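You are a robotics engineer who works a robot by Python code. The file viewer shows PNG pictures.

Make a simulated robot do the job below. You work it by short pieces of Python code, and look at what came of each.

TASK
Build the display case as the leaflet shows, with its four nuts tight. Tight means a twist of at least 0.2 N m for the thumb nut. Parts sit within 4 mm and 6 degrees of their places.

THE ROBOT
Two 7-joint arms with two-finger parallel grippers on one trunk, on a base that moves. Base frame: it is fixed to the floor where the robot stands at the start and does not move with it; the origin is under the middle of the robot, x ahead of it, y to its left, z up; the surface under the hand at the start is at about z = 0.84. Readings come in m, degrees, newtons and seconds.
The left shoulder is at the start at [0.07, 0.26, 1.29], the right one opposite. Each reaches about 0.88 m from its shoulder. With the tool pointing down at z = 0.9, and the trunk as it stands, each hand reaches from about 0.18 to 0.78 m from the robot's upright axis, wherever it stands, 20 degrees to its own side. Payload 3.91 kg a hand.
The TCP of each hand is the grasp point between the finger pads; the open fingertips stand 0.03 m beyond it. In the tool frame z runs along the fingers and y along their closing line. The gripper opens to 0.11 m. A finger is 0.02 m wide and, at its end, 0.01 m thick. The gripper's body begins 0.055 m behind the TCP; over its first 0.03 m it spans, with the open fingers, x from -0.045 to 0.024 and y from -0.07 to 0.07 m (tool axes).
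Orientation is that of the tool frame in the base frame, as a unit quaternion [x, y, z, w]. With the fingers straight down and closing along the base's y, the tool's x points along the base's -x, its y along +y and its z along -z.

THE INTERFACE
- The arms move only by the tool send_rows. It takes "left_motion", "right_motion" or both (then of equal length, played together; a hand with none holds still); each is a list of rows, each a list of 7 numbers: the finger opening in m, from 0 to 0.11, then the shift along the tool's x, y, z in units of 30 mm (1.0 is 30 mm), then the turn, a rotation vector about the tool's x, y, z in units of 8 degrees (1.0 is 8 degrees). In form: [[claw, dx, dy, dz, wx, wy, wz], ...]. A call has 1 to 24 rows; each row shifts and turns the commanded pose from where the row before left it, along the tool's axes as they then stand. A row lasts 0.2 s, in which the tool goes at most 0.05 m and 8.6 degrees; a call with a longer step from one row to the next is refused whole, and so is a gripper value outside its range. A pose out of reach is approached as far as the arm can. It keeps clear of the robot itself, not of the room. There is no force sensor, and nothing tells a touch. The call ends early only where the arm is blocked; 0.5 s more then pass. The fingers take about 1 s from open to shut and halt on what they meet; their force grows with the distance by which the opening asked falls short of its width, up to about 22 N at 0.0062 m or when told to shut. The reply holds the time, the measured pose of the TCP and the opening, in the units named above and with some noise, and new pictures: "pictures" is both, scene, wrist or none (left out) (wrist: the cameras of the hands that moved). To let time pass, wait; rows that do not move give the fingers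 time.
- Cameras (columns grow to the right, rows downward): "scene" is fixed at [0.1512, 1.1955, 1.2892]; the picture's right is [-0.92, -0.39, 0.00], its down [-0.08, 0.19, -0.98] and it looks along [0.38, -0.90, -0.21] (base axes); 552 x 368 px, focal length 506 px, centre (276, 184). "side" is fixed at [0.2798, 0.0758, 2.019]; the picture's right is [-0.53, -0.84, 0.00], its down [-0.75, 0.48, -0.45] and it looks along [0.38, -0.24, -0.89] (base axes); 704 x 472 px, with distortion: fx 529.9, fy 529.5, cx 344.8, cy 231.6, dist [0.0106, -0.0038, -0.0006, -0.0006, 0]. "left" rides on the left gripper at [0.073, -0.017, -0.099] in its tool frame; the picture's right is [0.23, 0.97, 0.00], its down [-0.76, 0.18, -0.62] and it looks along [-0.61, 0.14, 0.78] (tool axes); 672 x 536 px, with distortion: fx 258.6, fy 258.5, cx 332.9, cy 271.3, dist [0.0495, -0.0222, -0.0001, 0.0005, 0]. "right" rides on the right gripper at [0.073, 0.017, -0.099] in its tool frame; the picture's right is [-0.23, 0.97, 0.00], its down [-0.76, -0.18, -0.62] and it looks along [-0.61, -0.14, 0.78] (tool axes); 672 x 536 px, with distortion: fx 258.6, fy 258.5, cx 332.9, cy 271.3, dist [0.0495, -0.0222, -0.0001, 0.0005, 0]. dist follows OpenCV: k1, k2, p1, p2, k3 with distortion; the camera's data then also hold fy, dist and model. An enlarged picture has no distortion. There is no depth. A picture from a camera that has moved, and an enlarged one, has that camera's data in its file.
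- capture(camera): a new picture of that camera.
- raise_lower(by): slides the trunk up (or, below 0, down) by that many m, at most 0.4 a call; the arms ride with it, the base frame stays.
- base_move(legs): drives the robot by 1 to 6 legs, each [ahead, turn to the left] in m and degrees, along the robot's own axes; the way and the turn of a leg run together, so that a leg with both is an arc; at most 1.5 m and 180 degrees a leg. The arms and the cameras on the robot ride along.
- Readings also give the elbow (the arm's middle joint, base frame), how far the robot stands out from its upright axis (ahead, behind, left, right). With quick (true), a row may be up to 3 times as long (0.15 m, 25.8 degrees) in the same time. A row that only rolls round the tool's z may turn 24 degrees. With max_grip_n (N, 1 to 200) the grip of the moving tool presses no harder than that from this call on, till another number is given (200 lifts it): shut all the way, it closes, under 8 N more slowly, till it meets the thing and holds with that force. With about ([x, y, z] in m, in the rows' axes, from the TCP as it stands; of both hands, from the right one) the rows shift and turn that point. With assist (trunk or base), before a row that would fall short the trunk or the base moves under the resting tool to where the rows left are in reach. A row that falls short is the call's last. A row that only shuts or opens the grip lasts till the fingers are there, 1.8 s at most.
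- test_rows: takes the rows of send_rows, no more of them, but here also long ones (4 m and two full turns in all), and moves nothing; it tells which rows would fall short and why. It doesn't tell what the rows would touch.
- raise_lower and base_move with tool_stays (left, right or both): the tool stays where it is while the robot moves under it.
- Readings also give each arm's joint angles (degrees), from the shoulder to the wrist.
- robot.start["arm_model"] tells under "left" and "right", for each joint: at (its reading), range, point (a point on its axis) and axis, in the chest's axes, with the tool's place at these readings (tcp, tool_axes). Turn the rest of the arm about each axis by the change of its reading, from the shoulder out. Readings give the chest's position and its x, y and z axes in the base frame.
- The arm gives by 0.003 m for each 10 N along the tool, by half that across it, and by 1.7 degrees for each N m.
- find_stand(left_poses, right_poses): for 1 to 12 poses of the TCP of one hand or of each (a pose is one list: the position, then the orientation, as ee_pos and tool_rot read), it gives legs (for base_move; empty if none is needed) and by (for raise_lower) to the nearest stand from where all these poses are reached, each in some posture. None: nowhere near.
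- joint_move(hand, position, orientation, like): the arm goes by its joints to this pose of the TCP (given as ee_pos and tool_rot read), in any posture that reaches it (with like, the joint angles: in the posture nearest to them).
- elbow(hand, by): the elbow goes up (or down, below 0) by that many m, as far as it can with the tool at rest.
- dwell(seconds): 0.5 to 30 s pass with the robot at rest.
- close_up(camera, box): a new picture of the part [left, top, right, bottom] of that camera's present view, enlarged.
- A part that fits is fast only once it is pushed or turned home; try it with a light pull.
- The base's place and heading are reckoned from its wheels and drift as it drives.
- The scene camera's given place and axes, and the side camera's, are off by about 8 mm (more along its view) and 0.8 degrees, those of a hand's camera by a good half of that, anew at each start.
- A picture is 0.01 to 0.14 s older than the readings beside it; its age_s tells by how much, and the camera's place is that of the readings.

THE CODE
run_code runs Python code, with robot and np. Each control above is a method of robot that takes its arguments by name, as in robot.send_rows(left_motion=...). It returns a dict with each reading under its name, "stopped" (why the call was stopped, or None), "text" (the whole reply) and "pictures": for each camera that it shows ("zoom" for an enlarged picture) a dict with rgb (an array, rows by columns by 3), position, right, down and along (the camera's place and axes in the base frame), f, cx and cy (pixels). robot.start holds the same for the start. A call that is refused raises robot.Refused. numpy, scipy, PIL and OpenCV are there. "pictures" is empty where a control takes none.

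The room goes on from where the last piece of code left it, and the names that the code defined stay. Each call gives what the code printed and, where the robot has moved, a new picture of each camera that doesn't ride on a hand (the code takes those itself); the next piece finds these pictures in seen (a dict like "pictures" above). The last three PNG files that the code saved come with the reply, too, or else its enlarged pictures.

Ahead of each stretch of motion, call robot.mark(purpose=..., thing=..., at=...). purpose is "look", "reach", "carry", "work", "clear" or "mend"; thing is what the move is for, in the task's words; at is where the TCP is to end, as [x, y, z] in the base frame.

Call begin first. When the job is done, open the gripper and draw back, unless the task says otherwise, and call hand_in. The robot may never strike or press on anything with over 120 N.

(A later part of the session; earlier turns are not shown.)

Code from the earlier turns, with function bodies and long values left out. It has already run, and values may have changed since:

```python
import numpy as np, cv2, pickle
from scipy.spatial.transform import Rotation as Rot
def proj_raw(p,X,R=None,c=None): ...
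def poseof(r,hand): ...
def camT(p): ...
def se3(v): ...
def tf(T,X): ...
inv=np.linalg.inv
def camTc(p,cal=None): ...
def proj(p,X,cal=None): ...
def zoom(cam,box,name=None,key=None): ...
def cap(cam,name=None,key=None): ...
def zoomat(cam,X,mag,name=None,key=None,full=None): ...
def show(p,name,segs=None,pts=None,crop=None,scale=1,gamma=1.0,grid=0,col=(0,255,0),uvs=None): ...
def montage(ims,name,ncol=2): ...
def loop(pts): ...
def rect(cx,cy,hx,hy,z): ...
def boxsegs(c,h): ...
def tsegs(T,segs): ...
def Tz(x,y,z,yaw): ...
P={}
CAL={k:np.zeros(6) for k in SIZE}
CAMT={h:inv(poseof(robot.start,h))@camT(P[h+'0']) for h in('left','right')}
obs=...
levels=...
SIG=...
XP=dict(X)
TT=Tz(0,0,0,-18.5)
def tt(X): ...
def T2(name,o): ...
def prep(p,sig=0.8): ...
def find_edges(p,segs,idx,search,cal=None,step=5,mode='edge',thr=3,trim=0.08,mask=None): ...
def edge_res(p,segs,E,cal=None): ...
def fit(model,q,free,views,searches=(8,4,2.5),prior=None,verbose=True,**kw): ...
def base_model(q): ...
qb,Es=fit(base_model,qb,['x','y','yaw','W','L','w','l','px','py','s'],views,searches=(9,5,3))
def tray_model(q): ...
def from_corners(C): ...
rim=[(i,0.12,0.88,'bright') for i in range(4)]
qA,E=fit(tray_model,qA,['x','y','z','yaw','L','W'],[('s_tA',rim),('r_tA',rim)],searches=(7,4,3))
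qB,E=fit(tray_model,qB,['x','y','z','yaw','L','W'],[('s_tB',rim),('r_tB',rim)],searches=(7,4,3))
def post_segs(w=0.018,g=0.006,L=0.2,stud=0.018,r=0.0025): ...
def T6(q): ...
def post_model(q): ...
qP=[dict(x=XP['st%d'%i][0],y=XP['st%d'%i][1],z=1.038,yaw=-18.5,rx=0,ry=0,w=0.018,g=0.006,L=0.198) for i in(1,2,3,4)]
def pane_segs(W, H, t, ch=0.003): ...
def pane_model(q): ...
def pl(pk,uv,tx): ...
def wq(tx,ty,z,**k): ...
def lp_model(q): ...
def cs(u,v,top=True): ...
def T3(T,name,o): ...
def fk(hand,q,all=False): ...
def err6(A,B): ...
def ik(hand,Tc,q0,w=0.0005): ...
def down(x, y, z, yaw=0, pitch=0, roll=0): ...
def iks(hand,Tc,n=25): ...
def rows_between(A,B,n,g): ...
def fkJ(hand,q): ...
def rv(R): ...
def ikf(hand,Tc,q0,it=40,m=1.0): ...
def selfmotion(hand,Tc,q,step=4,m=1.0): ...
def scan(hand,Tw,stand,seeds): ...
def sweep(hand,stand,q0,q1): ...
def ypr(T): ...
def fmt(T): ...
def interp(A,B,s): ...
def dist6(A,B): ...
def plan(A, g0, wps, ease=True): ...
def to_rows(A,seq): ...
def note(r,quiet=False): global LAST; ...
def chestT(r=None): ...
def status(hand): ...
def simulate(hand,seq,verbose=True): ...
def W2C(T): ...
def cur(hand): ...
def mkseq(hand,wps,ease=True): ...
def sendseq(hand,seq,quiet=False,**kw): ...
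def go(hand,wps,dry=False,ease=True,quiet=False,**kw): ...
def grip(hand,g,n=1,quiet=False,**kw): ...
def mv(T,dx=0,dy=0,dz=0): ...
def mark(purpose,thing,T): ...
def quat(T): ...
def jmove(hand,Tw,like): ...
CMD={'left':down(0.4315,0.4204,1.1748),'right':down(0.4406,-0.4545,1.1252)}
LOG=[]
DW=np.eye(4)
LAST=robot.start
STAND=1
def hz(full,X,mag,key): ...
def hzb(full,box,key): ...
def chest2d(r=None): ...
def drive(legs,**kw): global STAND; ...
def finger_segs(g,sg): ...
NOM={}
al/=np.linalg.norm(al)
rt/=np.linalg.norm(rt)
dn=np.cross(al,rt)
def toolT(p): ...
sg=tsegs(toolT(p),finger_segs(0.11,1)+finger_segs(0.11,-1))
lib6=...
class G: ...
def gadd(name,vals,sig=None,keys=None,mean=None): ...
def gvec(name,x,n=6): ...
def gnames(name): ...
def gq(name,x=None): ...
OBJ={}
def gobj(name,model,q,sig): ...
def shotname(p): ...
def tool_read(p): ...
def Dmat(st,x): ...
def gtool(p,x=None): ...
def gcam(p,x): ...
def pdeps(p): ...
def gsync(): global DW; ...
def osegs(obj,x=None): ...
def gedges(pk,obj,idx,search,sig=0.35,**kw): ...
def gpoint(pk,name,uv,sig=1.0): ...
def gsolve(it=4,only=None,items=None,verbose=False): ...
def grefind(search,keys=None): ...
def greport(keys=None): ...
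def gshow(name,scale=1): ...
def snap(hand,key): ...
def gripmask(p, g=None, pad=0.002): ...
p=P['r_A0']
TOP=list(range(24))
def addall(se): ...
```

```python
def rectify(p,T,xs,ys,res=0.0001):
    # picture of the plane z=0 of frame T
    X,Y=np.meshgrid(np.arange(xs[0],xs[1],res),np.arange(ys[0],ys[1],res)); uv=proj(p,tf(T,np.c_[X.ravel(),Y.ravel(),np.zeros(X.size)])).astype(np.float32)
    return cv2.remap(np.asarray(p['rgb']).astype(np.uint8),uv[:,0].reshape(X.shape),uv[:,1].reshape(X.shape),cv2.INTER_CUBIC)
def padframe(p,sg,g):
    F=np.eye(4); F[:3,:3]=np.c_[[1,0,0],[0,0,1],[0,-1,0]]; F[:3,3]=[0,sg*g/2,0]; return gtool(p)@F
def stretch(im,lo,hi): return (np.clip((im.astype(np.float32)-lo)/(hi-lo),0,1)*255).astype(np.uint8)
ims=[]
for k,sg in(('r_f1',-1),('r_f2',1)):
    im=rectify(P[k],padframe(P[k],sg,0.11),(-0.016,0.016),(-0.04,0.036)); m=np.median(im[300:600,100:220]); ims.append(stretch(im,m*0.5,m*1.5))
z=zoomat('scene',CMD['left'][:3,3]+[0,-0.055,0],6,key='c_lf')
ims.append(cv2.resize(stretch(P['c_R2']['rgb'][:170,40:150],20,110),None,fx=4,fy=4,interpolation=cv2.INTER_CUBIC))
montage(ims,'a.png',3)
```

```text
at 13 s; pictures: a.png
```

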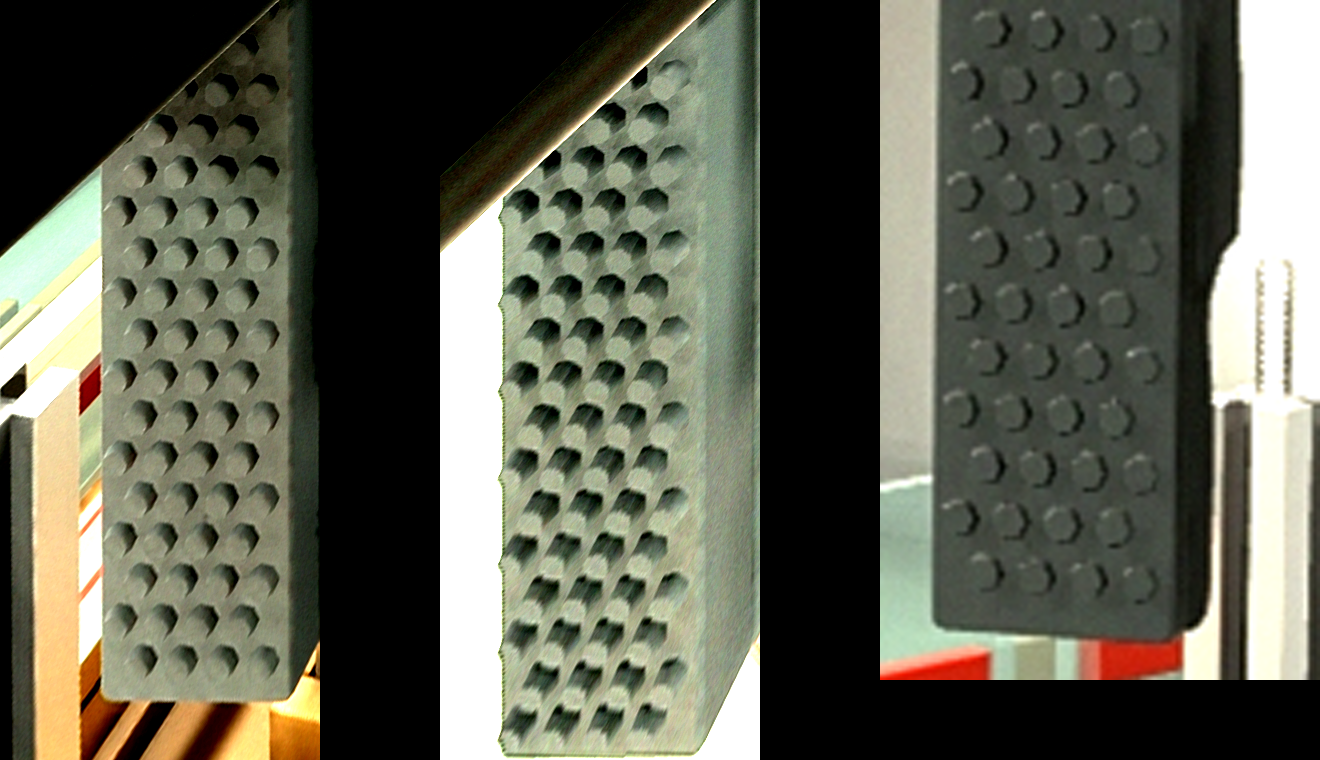

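```python
def rect2uv(p,sg,g,a,b): return proj(p,tf(padframe(p,sg,g),[-0.016+a*1e-4,-0.04+b*1e-4,0]))[0]
picks={-1:{(0,0):(141,662),(0,3):(263,662),(1,0):(119,622),(1,3):(241,621),(6,0):(139,418),(6,3):(262,418),(7,0):(118,377),(7,3):(240,377),(12,0):(138,173),(12,3):(262,173),(11,0):(118,213),(11,3):(240,213)},
 1:{(0,1):(122,732),(0,3):(207,729),(1,0):(101,689),(1,3):(229,685),(6,1):(121,473),(6,3):(206,470),(7,0):(100,429),(7,3):(228,426),(12,1):(121,214),(12,3):(207,211),(11,0):(100,257),(11,3):(228,254)}}
gadd('pad',[0.0041,0.0041,0.026,0.0,0.0098,0.0004],[0.0003,0.0003,0.002,0.0003,0.0005,0.0003],['px','pz','z0','y0','hw','bh'])
def camtool(c,x): return NOM[c]@se3(gvec('cal_'+c,x))
def padpt(x,sg,g,r,c):
    off=0.25*(1 if (r%2==0)==(sg<0) else -1)
    return [(c-1.5+off)*x['pad.px'],sg*(g/2+x['pad.y0']),x['pad.z0']-r*x['pad.pz']]
def addpad(pk,sg,g,uvs,edges):
    p=P[pk]; c=p['cam']
    def f(x):
        T=camtool(c,x); r=list((proj_raw(p,[padpt(x,sg,g,*k) for k in uvs],T[:3,:3],T[:3,3])-np.array(list(uvs.values()))).ravel())
        y=sg*(g/2+x['pad.y0']+x['pad.bh'])
        for kind,uv in edges:
            a,b=([-0.008,y,0.03],[0.008,y,0.03]) if kind=='tip' else ([-x['pad.hw'],y,0.02],[-x['pad.hw'],y,-0.02])
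            ua,ub=proj_raw(p,[a,b],T[:3,:3],T[:3,3]); d=(ub-ua)/np.linalg.norm(ub-ua); e=uv-ua; r.append(d[0]*e[1]-d[1]*e[0])
        return np.array(r)
    G.items[(pk,'pad')]=dict(f=f,w=np.ones(2*len(uvs)+len(edges))/2.0,deps=gnames('cal_'+c)+gnames('pad'),c=4)
ed={-1:[('tip',(130,701)),('tip',(260,701)),('far',(104,600)),('far',(103,230))],1:[('tip',(90,756)),('tip',(230,754)),('far',(64,610)),('far',(63,270))]}
for k,sg in(('r_f1',-1),('r_f2',1)):
    p=P[k]; addpad(k,sg,0.11,{kk:rect2uv(p,sg,0.11,*v) for kk,v in picks[sg].items()},[(a,rect2uv(p,sg,0.11,*v)) for a,v in ed[sg]])
gsolve(3)
PT=[4,5,6,7,8,9,10,11]+[12,13,14,15,16,17,18,19]
for se in(7,4,3):
    gedges('r_A0p0','post0',[(0,0.03,0.8),(3,0.03,0.8)]+[4,7,16,18,19,9,10,13,14],se)
    gedges('r_A0p3','post3',[(0,0.03,0.8),(2,0.03,0.8)]+[4,7,16,18,19,9,13,14],se)
    gsolve(3)
def flev(x): z=np.array([x['post%d.z'%i] for i in range(4)]); return (z-z.mean())/0.0002
G.items[('level','posts')]=dict(f=flev,w=np.ones(4),deps=['post%d.z'%i for i in range(4)],c=10)
grefind(3); gsolve(4); greport()
for k in('r_f1','r_f2'): print(G.items[(k,'pad')]['f'](G.x).round(1))
for n in['cal_side','cal_scene','cal_left','cal_right','D1','D2','pad']: gshow(n,1000)
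for n in['base','trayA','trayB','post0','post1','post2','post3']: gshow(n)
sg=tsegs(gtool(P['r_f1']),finger_segs(0.11,1)+finger_segs(0.11,-1))
montage([show(P['r_f1'],None,segs=sg,gamma=0.45),show(P['r_f2'],None,segs=sg,gamma=0.45),show(P['r_A0p0'],None,segs=osegs('post0')+osegs('post1'),gamma=0.7),show(P['r_A0p3'],None,segs=osegs('post3')+osegs('post2'),gamma=0.7)],'a.png')
```

```text
[('s_bFR', 'base', 356, 0.26), ('s_bBR', 'base', 356, 0.23), ('s_bBL', 'base', 345, 0.25), ('s_bFL', 'base', 356, 0.27), ('c_b', 'base', 423, 0.34), ('r_base', 'base', 178, 0.21), ('l_base', 'base', 150, 0.17), ('r_mid0z', 'base', 387, 0.26), ('r_mid1z', 'base', 480, 0.17), ('r_A0b', 'base', 259, 0.19), ('s_tA', 'trayA', 165, 0.15), ('r_tA', 'trayA', 199, 0.2), ('r_A0tA', 'trayA', 220, 0.14), ('s_tB', 'trayB', 145, 0.13), ('r_tB', 'trayB', 202, 0.46), ('r_A0tB', 'trayB', 220, 0.25), ('s_p0', 'post0', 106, 0.15), ('c_R2', 'post0', 69, 0.25), ('s_p1', 'post1', 103, 0.18), ('c_R2', 'post1', 78, 0.16), ('s_p2', 'post2', 103, 0.14), ('c_R2', 'post2', 80, 0.08), ('s_p3', 'post3', 119, 0.16), ('c_R2', 'post3', 78, 0.16), ('r_A0p0', 'post0', 130, 0.21), ('r_A0p3', 'post3', 134, 0.32)]
[ 0.7 -0.2  0.9  0.3 -0.  -0.8  0.4 -0.8 -0.2 -0.6  0.3  0.5 -0.5 -1.  -0.4 -0.7 -1.  -0.6  0.2  1.1 -0.5 -1.1 -0.3 -0.8  0.9  1.   1.1  0.8]
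[ 0.6  1.3 -0.1  0.2  0.6  1.5 -0.4  0.4  0.7  0.7 -0.3 -0.8  0.4  0.6 -0.6 -0.6  0.8  0.9 -0.6 -0.3  0.7  1.  -0.6 -0.6  0.5  1.   0.3  0.8]
cal_side 0=0.0881(1.2283) 1=-1.7230(1.0890) 2=5.4926(1.8330) 3=1.9554(0.7555) 4=6.7739(0.8548) 5=5.5795(1.3217)
cal_scene 0=-0.8776(2.5614) 1=-4.1696(1.2197) 2=-0.3801(3.2046) 3=-8.9944(0.4550) 4=-1.2216(1.4677) 5=2.0484(0.5579)
cal_left 0=-0.3021(1.8798) 1=5.3586(1.5744) 2=1.9361(1.6742) 3=-4.4454(2.5178) 4=4.3743(2.8264) 5=2.4147(2.2201)
cal_right 0=0.2657(0.1861) 1=1.3305(0.3663) 2=-2.5262(0.8411) 3=2.3725(1.0475) 4=-2.2731(1.2213) 5=-3.5811(0.7584)
D1 0=1.2278(0.8997) 1=-0.3235(0.9141) 2=3.7955(1.8521)
D2 0=-2.5261(0.9109) 1=-1.2246(0.6713) 2=1.7007(2.1968)
pad px=4.1136(0.0449) pz=4.1658(0.0271) z0=25.7120(0.5492) y0=-0.0422(0.2825) hw=9.4982(0.3109) bh=0.4291(0.1854)
base x=0.6597(0.0009) y=-0.1095(0.0008) z=0.8816(0.0011) yaw=1.7707(0.0848) W=0.1902(0.0004) L=0.2806(0.0005) w=0.1361(0.0003) l=0.2233(0.0004) px=0.0803(0.0002) py=0.1254(0.0002) s=0.0190(0.0000) d=0.0145(0.0001) dw=0.0074(0.0001) dd=0.0092(0.0002) h=0.0420(0.0020)
trayA x=0.5600(0.0007) y=-0.4102(0.0005) z=0.8888(0.0011) yaw=-18.4327(0.1026) L=0.1242(0.0003) W=0.0992(0.0002)
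trayB x=0.4757(0.0007) y=-0.5345(0.0005) z=0.8887(0.0011) yaw=53.5230(0.1087) L=0.1243(0.0003) W=0.0991(0.0002)
post0 x=0.6669(0.0009) y=-0.4089(0.0006) z=1.0403(0.0010) yaw=-17.6562(0.2250) rx=-0.0457(0.0358) ry=0.0059(0.0446) w=0.0177(0.0001) g=0.0058(0.0001)
post1 x=0.6416(0.0008) y=-0.4852(0.0006) z=1.0401(0.0010) yaw=-17.9368(0.3160) rx=-0.0156(0.0433) ry=0.0151(0.0442) w=0.0176(0.0001) g=0.0056(0.0002)
post2 x=0.6162(0.0008) y=-0.5615(0.0006) z=1.0401(0.0010) yaw=-18.1408(0.3357) rx=-0.0020(0.0443) ry=-0.0015(0.0434) w=0.0177(0.0001) g=0.0056(0.0002)
post3 x=0.5909(0.0008) y=-0.6378(0.0007) z=1.0399(0.0010) yaw=-18.1172(0.2703) rx=0.0102(0.0441) ry=0.0073(0.0401) w=0.0176(0.0001) g=0.0053(0.0001)
at 13 s; pictures: a.png
```

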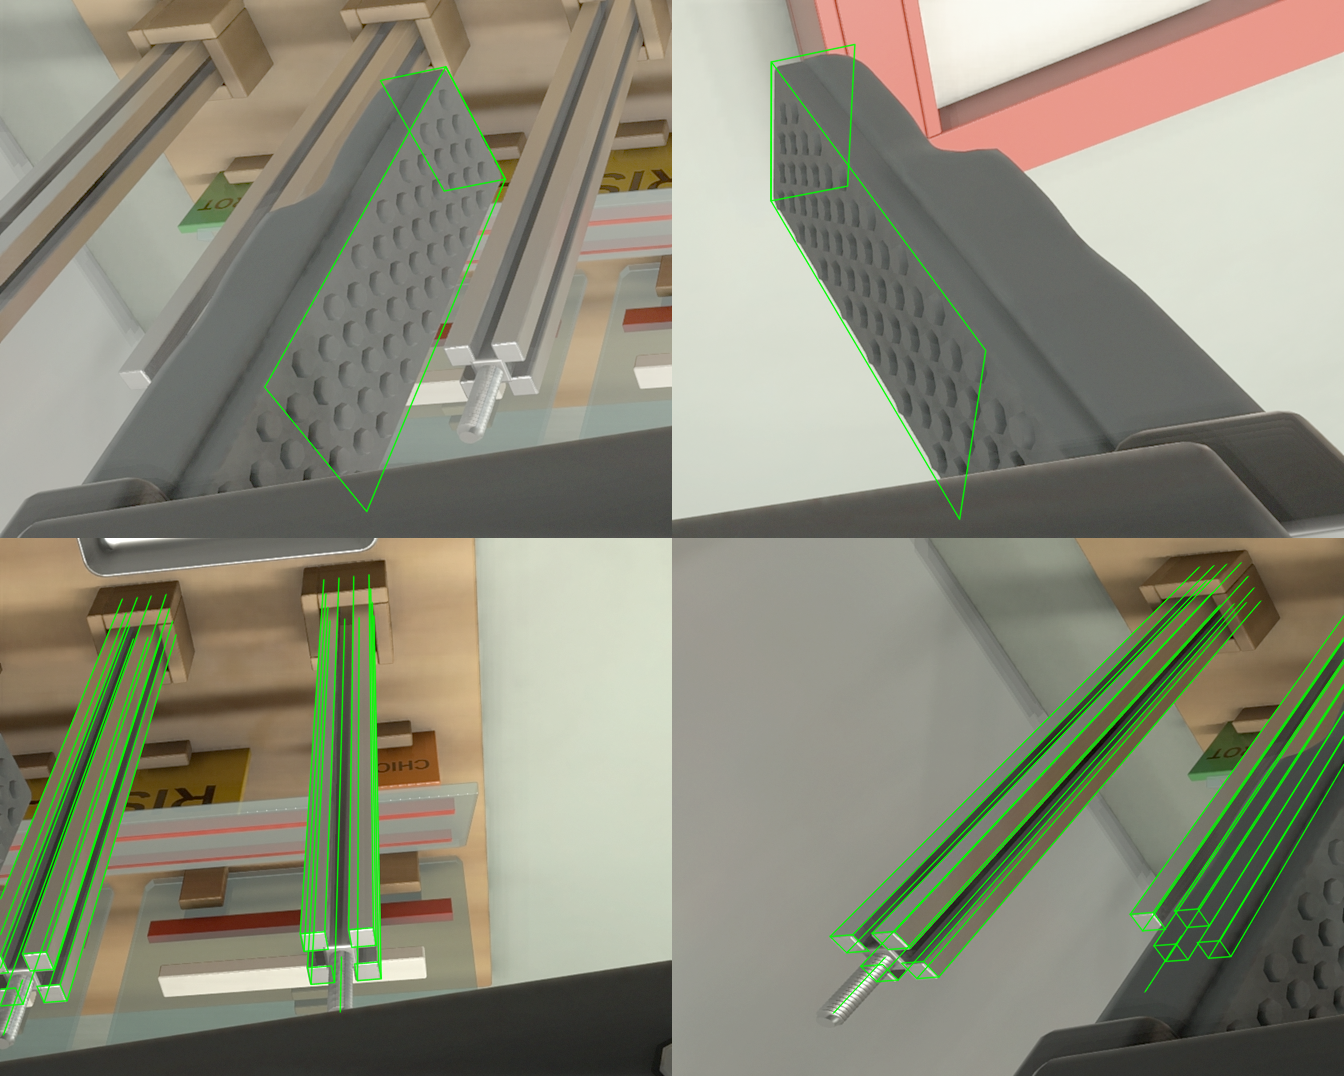

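```python
def oT(name): return T6(gq(name))
def baseT(): return oT('base')
def bpose(x,y,z,yaw=0,pitch=0,roll=0):
    q=gq('base'); p=tf(baseT(),[x,y,z]); return down(p[0],p[1],p[2],q['yaw']+yaw,pitch,roll)
def tpose(tx,ty,z,yaw,pitch=0,roll=0):
    p=tf(TT,[tx,ty,z]); return down(p[0],p[1],z,yaw,pitch,roll)
CMD['right']=interp(CMD['right'],tool_read(P['r_A0']),0.6)
q=gq('trayA'); Tg=down(q['x'],q['y'],q['z']+0.022,q['yaw'])
w1=[dict(T=mv(Tg,dz=0.05),v=0.04,b=0.03),dict(T=Tg,v=0.018)]
Tw=bpose(0,0.0577,0.0307)
w2=[dict(T=mv(Tg,dz=0.06),v=0.025,b=0.03),dict(T=mv(Tw,dz=0.06),v=0.04,b=0.02),dict(T=mv(Tw,dz=0.022),v=0.02)]
go('right',w1+w2,dry='test')
```

```text
sim: rows 21 worst 0.0067 end q [ 67.  18. -97.  95. -78. -23. 165.] min elbow ty -0.377
every row is in reach
at 13 s; pictures: scene, side
```

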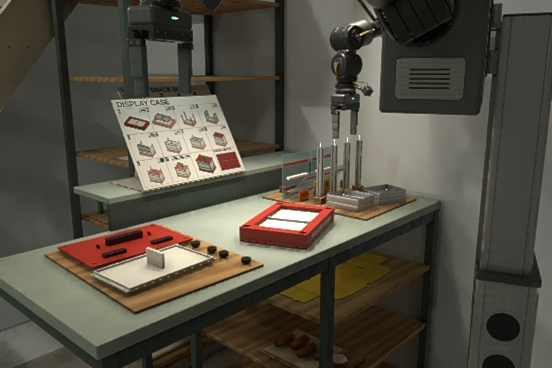

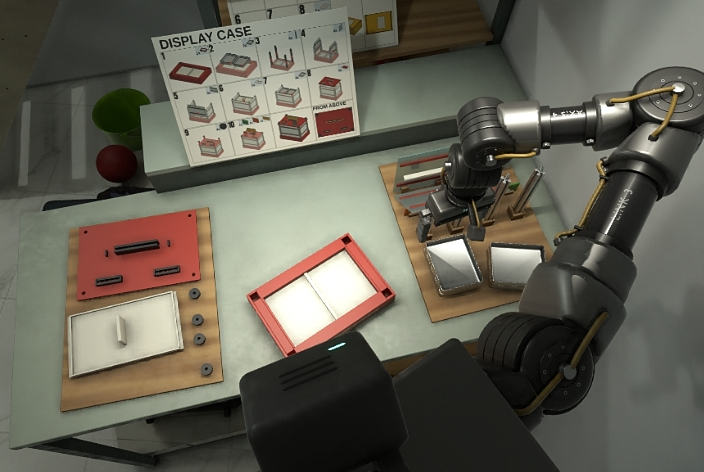

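```python
mark('reach','tray',Tg)
go('right',w1)
p=snap('right','r_g1'); 
z=zoomat('scene',Tg[:3,3]+[0,0,-0.02],6,key='c_g1')
sg=tsegs(gtool(p),finger_segs(0.11,1)+finger_segs(0.11,-1))
montage([show(p,None,segs=osegs('trayA')[:4],gamma=0.7,crop=(0,0,672,400)),show(z,None,segs=sg,gamma=0.7)],'a.png')
```

```text
t=14.8 right at [ 0.5584 -0.4113  0.9125] ypr [-18.54  -0.     0.  ] | off cmd mm [-1.6 -1.1  1.7] deg [ 0.    0.   -0.11] grip 0.1098
   q [75.1, 69.0, -122.6, 105.9, -45.7, -16.7, 141.1] elbow(t) [ 0.587 -0.367  1.341] chest z 1.3984
at 15 s; pictures: scene, side, a.png
```

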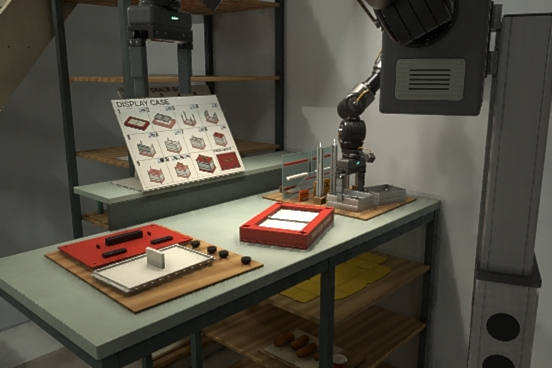

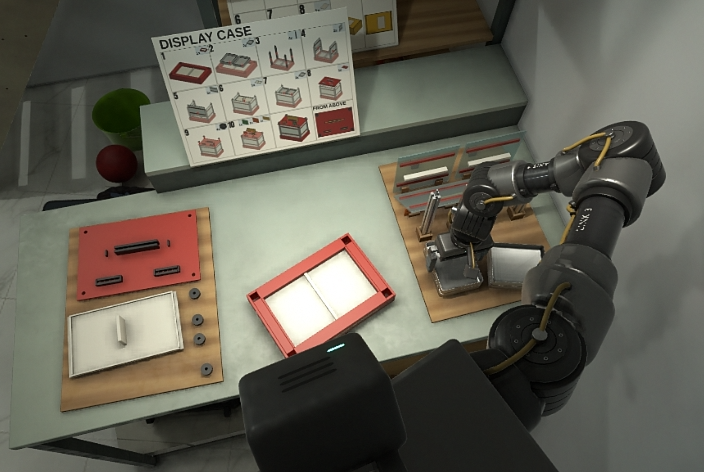

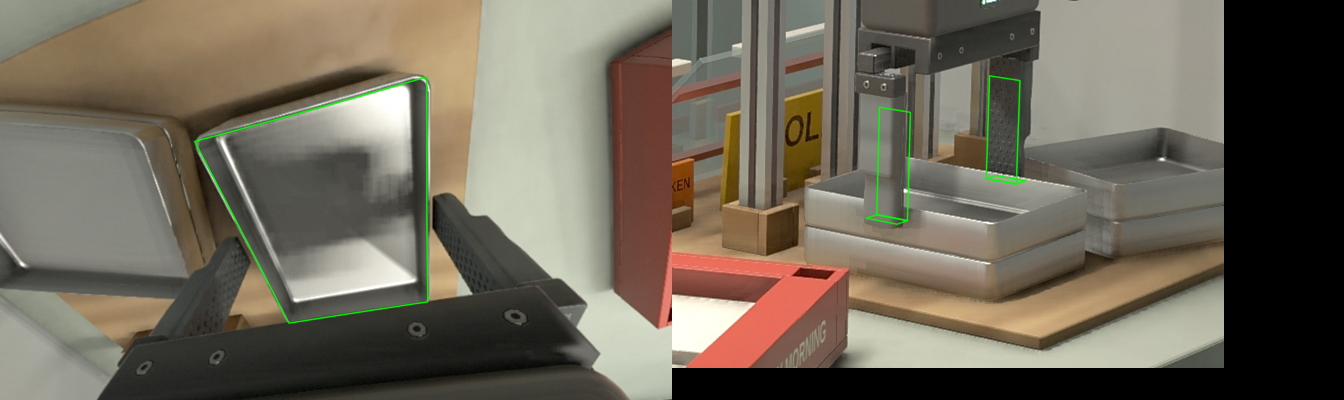

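```python
def posecheck(p):
    c=Dmat(p['stand'],G.x)@p['cmd']; f=lambda T:'%s mm %s deg'%((err6(T,c)[:3]*1e3).round(1),np.degrees(err6(T,c)[3:]).round(2))
    D=Dmat(p['stand'],G.x)
    print('vs cmd: read',f(D@p['read']),'| cam',f(D@camT(p)@inv(NOM[p['cam']])),'| fit',f(gtool(p)))
hz(p,oT('trayA')[:3,3],1.9,'r_g1z')
for se in(7,3): gedges('r_g1z','trayA',rim,se,mask=gripmask(P['r_g1z'])); gsolve(2)
greport([('r_g1z','trayA')]); posecheck(p)
Tc=chestT(); print('fk',err6(Tc@fk('right',LAST['right_joint angles']),CMD['right'])*1e3)
print(fmt(gtool(p)),gq('trayA'))
sg=tsegs(gtool(p),finger_segs(0.11,1)+finger_segs(0.11,-1))
show(P['c_g1'],'a.png',segs=sg+osegs('trayA')[:4],gamma=0.7,crop=(120,100,430,300),scale=3)
```

```text
[('r_g1z', 'trayA', 119, 0.11)]
vs cmd: read [-1.6 -1.1  1.7] mm [ 0.    0.   -0.11] deg | cam [-1.1 -0.6  2.1] mm [ 0.04  0.13 -0.03] deg | fit [-0.9 -1.2  1.2] mm [ 0.03  0.08 -0.1 ] deg
fk [-1.7339 -3.1589  1.6188 -1.3775  0.9506 -2.4331]
[ 0.5587 -0.412   0.9121] ypr [-18.57  -0.09  -0.  ] {'x': np.float64(0.5588427459447309), 'y': np.float64(-0.410066838713099), 'z': np.float64(0.8907069735505697), 'yaw': np.float64(-18.438159808291072), 'L': np.float64(0.12369614423491708), 'W': np.float64(0.09873171264359572), 'h': 0.022}
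at 15 s; pictures: a.png
```

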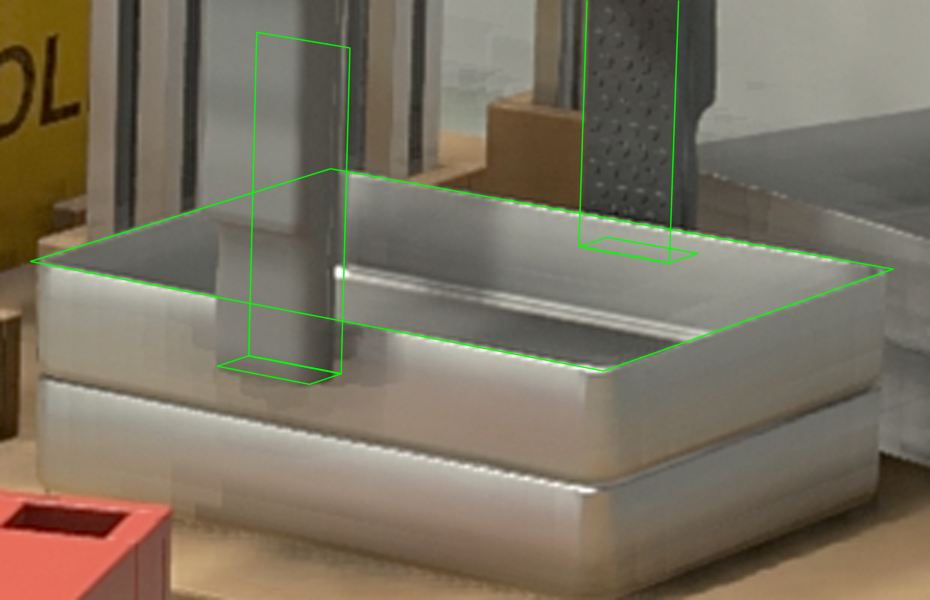

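```python
def drop_obj(name):
    # the part is about to move: its pictures so far stay as they are
    pass
grip('right',0.0,max_grip_n=14)
Tg=cur('right'); eng=0.0086
Tw=bpose(0,0.0577,-0.0145+0.022-eng+0.03)
mark('carry','tray',Tw)
go('right',[dict(T=mv(Tg,dz=0.06),v=0.025,b=0.03),dict(T=mv(Tw,dz=0.06),v=0.04,b=0.02),dict(T=mv(Tw,dz=0.022),v=0.02)])
p=snap('right','r_h1'); z=zoomat('scene',Tw[:3,3]+[0,0,-0.02],5,key='c_h1')
montage([show(p,None,segs=osegs('base')[:24],gamma=0.7,crop=(0,0,672,400)),show(z,None,gamma=0.7)],'a.png')
```

```text
t=15.9 right at [ 0.5581 -0.413   0.9114] ypr [-18.58   0.11  -0.02] | off cmd mm [-1.5 -2.1  0.6] deg [-0.02 -0.11 -0.11] grip 0.0993
   q [75.0, 69.0, -122.6, 105.9, -45.6, -16.7, 141.0] elbow(t) [ 0.584 -0.368  1.34 ] chest z 1.3984
t=19.2 right at [ 0.6561 -0.05    0.9345] ypr [1.67 0.11 0.  ] | off cmd mm [-0.4  3.1  0.2] deg [ 0.   -0.11 -0.08] grip 0.0993
   q [72.0, 17.3, -105.1, 96.6, -71.3, -19.5, 167.4] elbow(t) [ 0.69  -0.059  1.279] chest z 1.3995
at 19 s; pictures: scene, side, a.png
```

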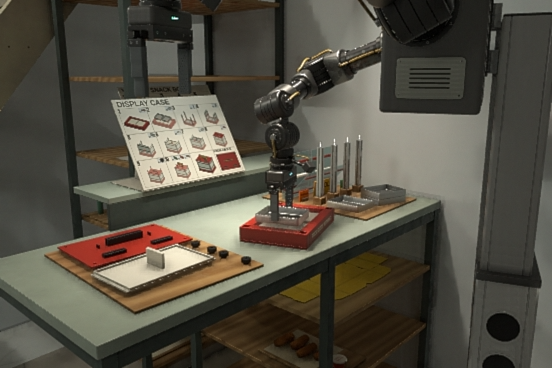

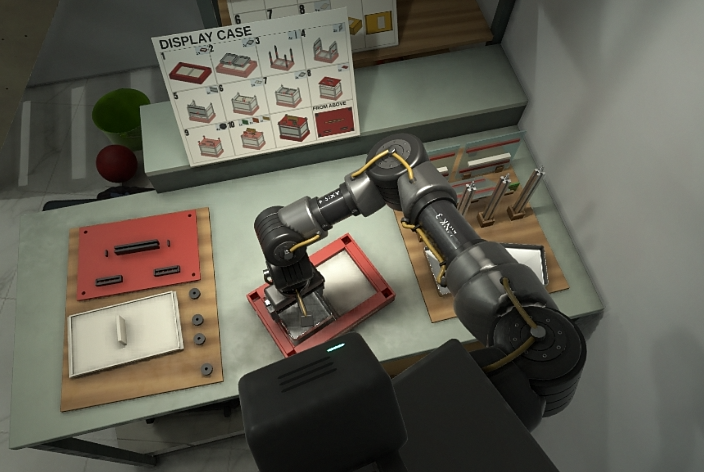

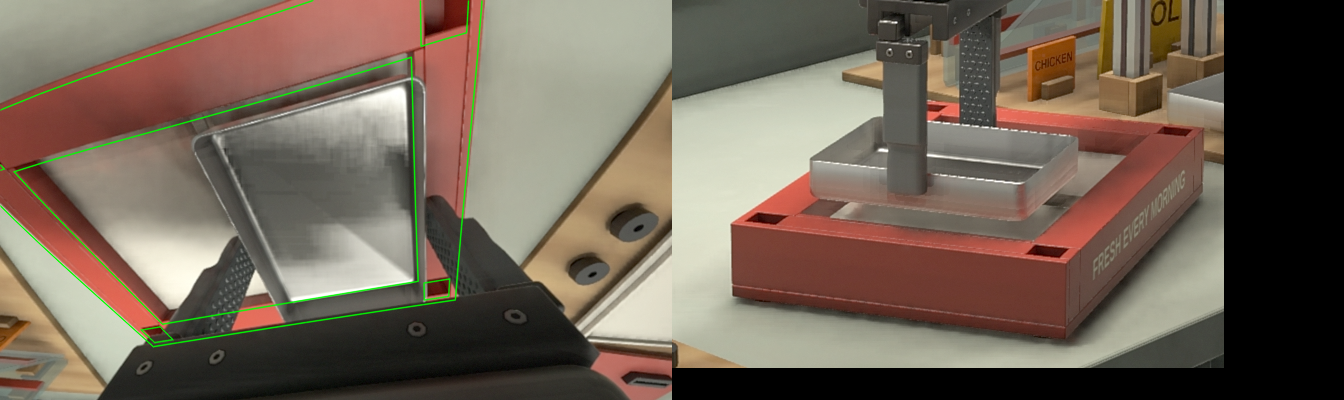

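```python
for L in LOG[3:]: print(L['time'],L['chest position'],L['chest axes'][0],L['robot x, y, heading'],(err6(poseof(L,'left'),L['cmd']['left'])[:3]*1e3).round(1))
hzb(p,[0,0,336,268],'r_h1a'); hzb(p,[230,0,566,268],'r_h1b')
print('fk',err6(chestT()@fk('right',LAST['right_joint angles']),CMD['right'])*1e3)
for se in(12,6,3):
    gedges('r_h1a','base',[3,(7,0.5,0.95),4,0],se); gedges('r_h1b','base',[3,2,(7,0.5,0.9),20,22,21,23],se); gsolve(2)
greport([('r_h1a','base'),('r_h1b','base')]); posecheck(p); gshow('cal_right',1000); gshow('D2',1000); gshow('base')
montage([show(P[k],None,segs=osegs('base')[:24],gamma=0.7) for k in('r_h1a','r_h1b')],'a.png')
```

```text
12.8 [0.2144, 0.0677, 1.399] [0.9999, 0.0127, -0.0006] [0.2104, 0.0648, 0.7] [-1.4  1.3 -0.1]
14.8 [0.2136, 0.0676, 1.3984] [0.9999, 0.0126, -0.0004] [0.2104, 0.0648, 0.7] [-1.2  0.9 -1.2]
15.9 [0.2134, 0.0678, 1.3984] [0.9999, 0.0127, -0.0001] [0.2104, 0.0648, 0.7] [-1.5  1.2 -1.2]
19.2 [0.2127, 0.0684, 1.3995] [0.9999, 0.0126, -0.0002] [0.2104, 0.0648, 0.7] [-2.8  2.7 -0.4]
fk [-1.4528  1.2128  0.1754  1.1957 -2.5731 -0.0951]
[('r_h1a', 'base', 162, 0.4), ('r_h1b', 'base', 84, 0.18)]
vs cmd: read [-0.4  3.1  0.2] mm [ 0.   -0.11 -0.08] deg | cam [-0.9  1.8 -0.4] mm [ 0.05 -0.19  0.02] deg | fit [-0.1  1.9 -0.2] mm [-0.04 -0.24  0.05] deg
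cal_right 0=0.0240(0.1601) 1=1.3667(0.3635) 2=-2.5823(0.8315) 3=2.4913(0.9695) 4=-0.6378(1.0407) 5=-4.5328(0.6942)
D2 0=-1.5316(0.7035) 1=-2.1078(0.5678) 2=-1.8843(1.5833)
base x=0.6581(0.0008) y=-0.1103(0.0006) z=0.8832(0.0009) yaw=1.8132(0.0825) W=0.1897(0.0002) L=0.2796(0.0003) w=0.1356(0.0002) l=0.2225(0.0002) px=0.0800(0.0001) py=0.1250(0.0001) s=0.0190(0.0000) d=0.0144(0.0001) dw=0.0074(0.0001) dd=0.0091(0.0002) h=0.0420(0.0020)
at 19 s; pictures: a.png
```

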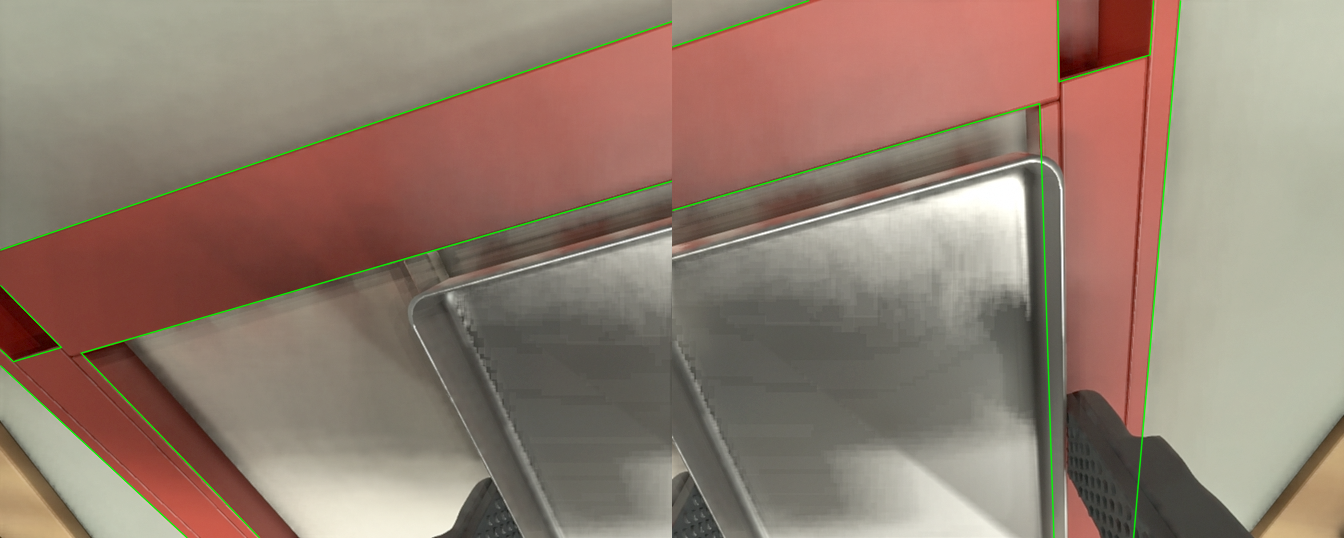

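```python
Tw=bpose(0,0.0577-0.0015,0.0304)
go('right',[dict(T=Tw,v=0.008)])
mark('clear','tray',mv(Tw,dz=0.04))
grip('right',0.106,quiet=True)
q=gq('trayA'); Tg=down(q['x'],q['y'],q['z']-0.022+0.0215,q['yaw'])
mark('reach','tray',Tg)
go('right',[dict(T=mv(Tw,dz=0.055),v=0.025,b=0.03,g=0.106),dict(T=mv(Tg,dz=0.07),v=0.045,b=0.035,g=0.11),dict(T=Tg,v=0.018)])
p=snap('right','r_g2'); posecheck(p)
z=zoomat('scene',Tg[:3,3]+[0,0,-0.02],6,key='c_g2'); z2=zoomat('side',baseT()[:3,3],3.5,key='s_t1')
sg=tsegs(gtool(p),finger_segs(0.11,1)+finger_segs(0.11,-1))
def tray_at(T): return tsegs(T,loop(rect(0,0,0.062,0.0495,0)))
montage([show(p,None,segs=osegs('trayA')[4:8],gamma=0.7,crop=(0,0,672,400)),show(z,None,segs=sg,gamma=0.7),show(z2,None,segs=tray_at(baseT()@Tz(0,0.0575,0.0075,0)))],'a.png')
```

```text
t=20.3 right at [ 0.6543 -0.0526  0.9138] ypr [ 1.5   0.12 -0.23] | off cmd mm [-2.1  1.5  0.2] deg [ 0.23 -0.11 -0.32] grip 0.0993
   q [69.8, 17.1, -105.7, 94.3, -69.3, -20.8, 165.1] elbow(t) [ 0.684 -0.058  1.264] chest z 1.4004
t=24.7 right at [ 0.5566 -0.408   0.8978] ypr [-18.19   0.26  -2.01] | off cmd mm [-2.3  1.9  7.8] deg [ 1.83 -0.88  0.21] grip 0.1091
   q [64.7, 69.9, -111.5, 103.5, -45.2, -16.7, 136.6] elbow(t) [ 0.572 -0.374  1.321] chest z 1.3981
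vs cmd: read [-2.3  1.9  7.8] mm [ 1.83 -0.88  0.21] deg | cam [-1.8  2.6  6.8] mm [ 1.76 -0.77  0.12] deg | fit [-2.   2.3  7.2] mm [ 1.79 -0.81  0.16] deg
at 25 s; pictures: scene, side, a.png
```

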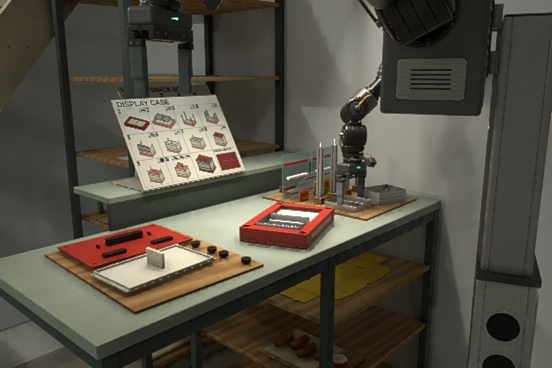

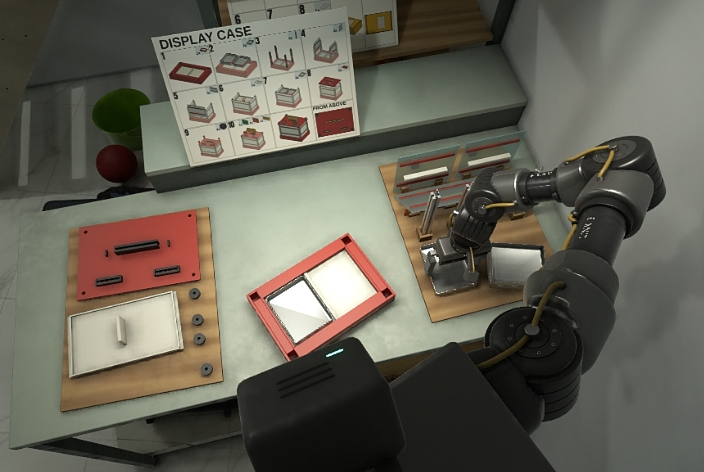

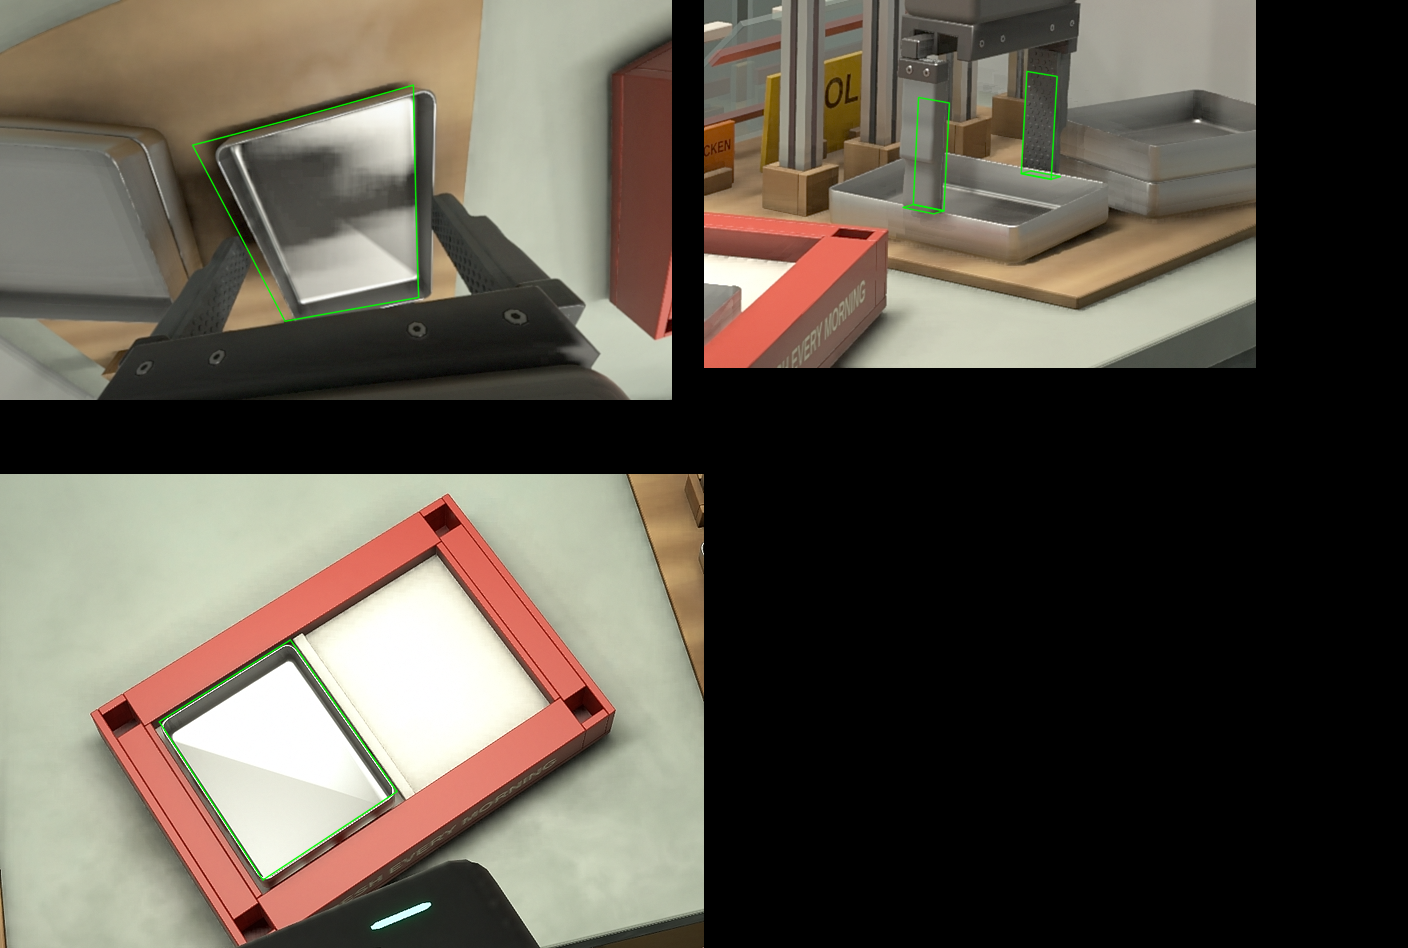

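```python
q=gq('trayA'); q2=dict(q,z=q['z']-0.022,x=q['x']+0.002,y=q['y']+0.007)
hz(p,[q2['x'],q2['y'],q2['z']],2,'r_g2z')
q2,E=fit(tray_model,q2,['x','y','z','yaw'],[('r_g2z',rim),('c_g2',rim)],searches=(14,7,4,3),prior=dict(z=0.0003))
print(tt([q['x'],q['y'],0]),tt([q2['x'],q2['y'],0]))
montage([show(P['r_g2z'],None,segs=tray_model(q2)[:4],gamma=0.7),show(P['c_g2'],None,segs=tray_model(q2)[:4],gamma=0.7),show(P['c_h1'],None,segs=tray_model(q2)[:8],gamma=0.7,crop=(420,40,552,160),scale=4),show(P['c_h1'],None,segs=osegs('trayA')[4:12],gamma=0.7,crop=(420,40,552,160),scale=4)],'a.png')
```

```text
{'x': 0.5634, 'y': -0.4026, 'z': 0.8708, 'yaw': -18.1981}
   [('r_g2z', 179, 0.41), ('c_g2', 67, 1.8)]
[ 0.6601 -0.2114  0.    ] [ 0.662  -0.2031  0.    ]
at 25 s; pictures: a.png
```

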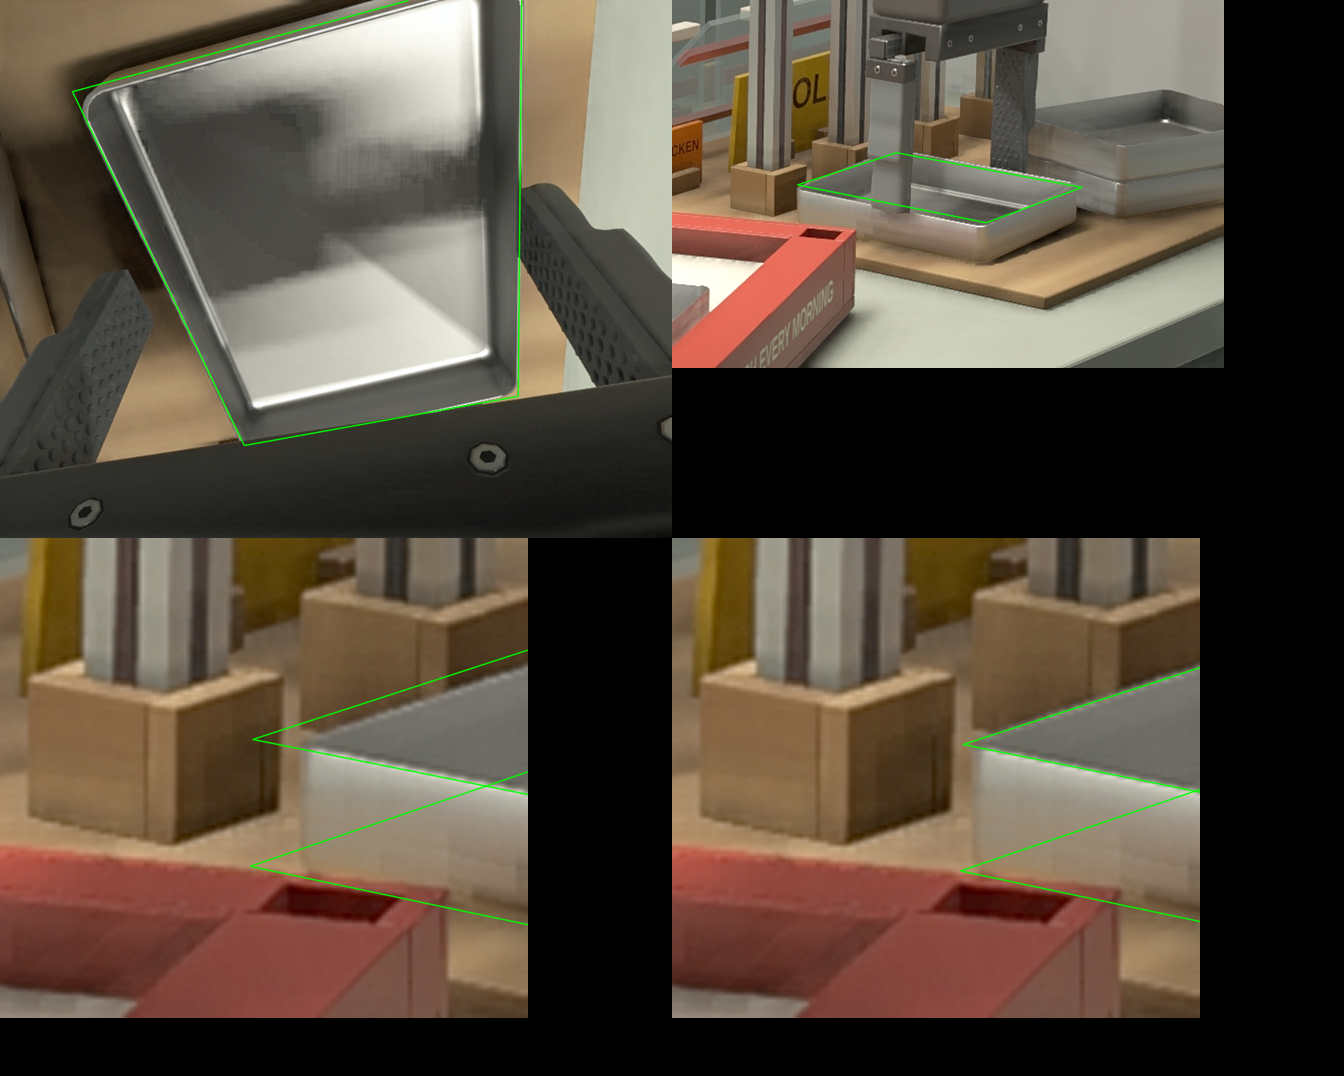

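```python
lib7=r'''
def plan(A,g0,wps,ease=True,acc=0.009):
    pts=[A]+[w['T'] for w in wps]; gs=[g0]
    for w in wps: gs.append(w.get('g',gs[-1]))
    D=[]; n=len(wps)
    def frac(i,b):
        L=dist6(pts[i],pts[i+1])[0]
        lim=0.5 if (i>0 and wps[i-1].get('b',0)>0 and i<n-1 and wps[i].get('b',0)>0) else 0.95
        return min(lim,b/max(L,1e-6)) if b>0 else 0
    for i,w in enumerate(wps):
        s0=frac(i,wps[i-1].get('b',0)) if i>0 else 0; s1=1-frac(i,w.get('b',0)) if i<n-1 else 1
        v=w.get('v',0.04)
        for s in np.linspace(s0,s1,40): D.append((interp(pts[i],pts[i+1],s),gs[i]+(gs[i+1]-gs[i])*s,v))
        if i<n-1 and w.get('b',0)>0:
            f=frac(i+1,w['b']); a=interp(pts[i],pts[i+1],s1); c=interp(pts[i+1],pts[i+2],f); v2=wps[i+1].get('v',0.04)
            ga=gs[i]+(gs[i+1]-gs[i])*s1; gc=gs[i+1]+(gs[i+2]-gs[i+1])*f
            for s in np.linspace(0,1,25)[1:-1]: D.append((interp(interp(a,pts[i+1],s),interp(pts[i+1],c,s),s),ga+(gc-ga)*s,v+(v2-v)*s))
    E=[D[0]]; ds=[]; dirs=[]
    for b in D[1:]:
        d,an=dist6(E[-1][0],b[0]); L=max(d,an*0.04/7.6)
        if L>1e-7: dirs.append((b[0][:3,3]-E[-1][0][:3,3])/L); E.append(b); ds.append(L)
    if not ds: return [(pts[-1],gs[-1])]
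    D=E; ds=np.array(ds); V=np.array([d[2] for d in D]); V=np.minimum(V,0.04)
    for k in range(1,len(ds)):
        dd=np.linalg.norm(dirs[k]-dirs[k-1]); kap=dd/((ds[k]+ds[k-1])/2)
        if kap>1e-6: V[k]=min(V[k],max(np.sqrt(1.3*acc/kap),0.5*acc/max(dd,1e-3) if dd>0.3 else 0))
    if ease: V[0]=min(V[0],acc*0.7); V[-1]=min(V[-1],acc*0.3)
    for k in range(1,len(V)): V[k]=min(V[k],np.sqrt(V[k-1]**2+2*acc*1.3*ds[k-1]))
    for k in range(len(V)-2,-1,-1): V[k]=min(V[k],np.sqrt(V[k+1]**2+2*acc*ds[k]))
    t=np.r_[0,np.cumsum(ds/((V[1:]+V[:-1])/2))]; N=max(1,int(np.ceil(t[-1]-1e-6))); out=[]
    for x in np.arange(1,N+1)/N*t[-1]:
        k=min(max(np.searchsorted(t,x),1),len(t)-1); s=min(max((x-t[k-1])/(t[k]-t[k-1]),0),1)
        out.append((interp(D[k-1][0],D[k][0],s),D[k-1][1]+(D[k][1]-D[k-1][1])*s))
    out[-1]=(pts[-1],gs[-1])
    return out
'''
open('/workdir/lib7.py','w').write(lib7); exec(lib7)
Tg=down(q2['x'],q2['y'],gq('trayA')['z']-0.022+0.0215,q2['yaw'])
mark('mend','tray',mv(Tg,dz=0.018))
go('right',[dict(T=mv(cur('right'),dz=0.018),v=0.01,b=0.004),dict(T=mv(Tg,dz=0.018),v=0.005)])
p=snap('right','r_g3'); posecheck(p)
hz(p,[q2['x'],q2['y'],q2['z']],2,'r_g3z'); zoomat('scene',Tg[:3,3]+[0,0,-0.02],6,key='c_g3')
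q2['z']=gq('trayA')['z']-0.022
q2,E=fit(tray_model,q2,['x','y','z','yaw'],[('r_g3z',rim),('c_g3',rim)],searches=(10,6,4,3),prior=dict(z=0.0003))
print(tf(inv(gtool(p)),[q2['x'],q2['y'],q2['z']]))
montage([show(P['r_g3z'],None,segs=tray_model(q2)[:4],gamma=0.7),show(P['c_g3'],None,segs=tray_model(q2)[:4],gamma=0.7)],'a.png')
```

```text
t=26.2 right at [ 0.5624 -0.4028  0.9082] ypr [-18.3   -0.1    0.13] | off cmd mm [-1.  -0.2  0.2] deg [-0.1   0.13 -0.1 ] grip 0.1094
   q [67.7, 68.5, -112.6, 105.4, -49.2, -18.4, 140.7] elbow(t) [ 0.584 -0.367  1.325] chest z 1.3989
vs cmd: read [-1.  -0.2  0.2] mm [-0.09  0.13 -0.1 ] deg | cam [0.1 1.2 0. ] mm [ 0.09  0.09 -0.16] deg | fit [-0.3  0.6  0.1] mm [ 0.01  0.11 -0.13] deg
{'x': 0.5648, 'y': -0.4041, 'z': 0.8682, 'yaw': -18.4104}
   [('r_g3z', 205, 0.16), ('c_g3', 86, 1.0)]
[-0.0023 -0.0015  0.0399]
at 26 s; pictures: scene, side, a.png
```

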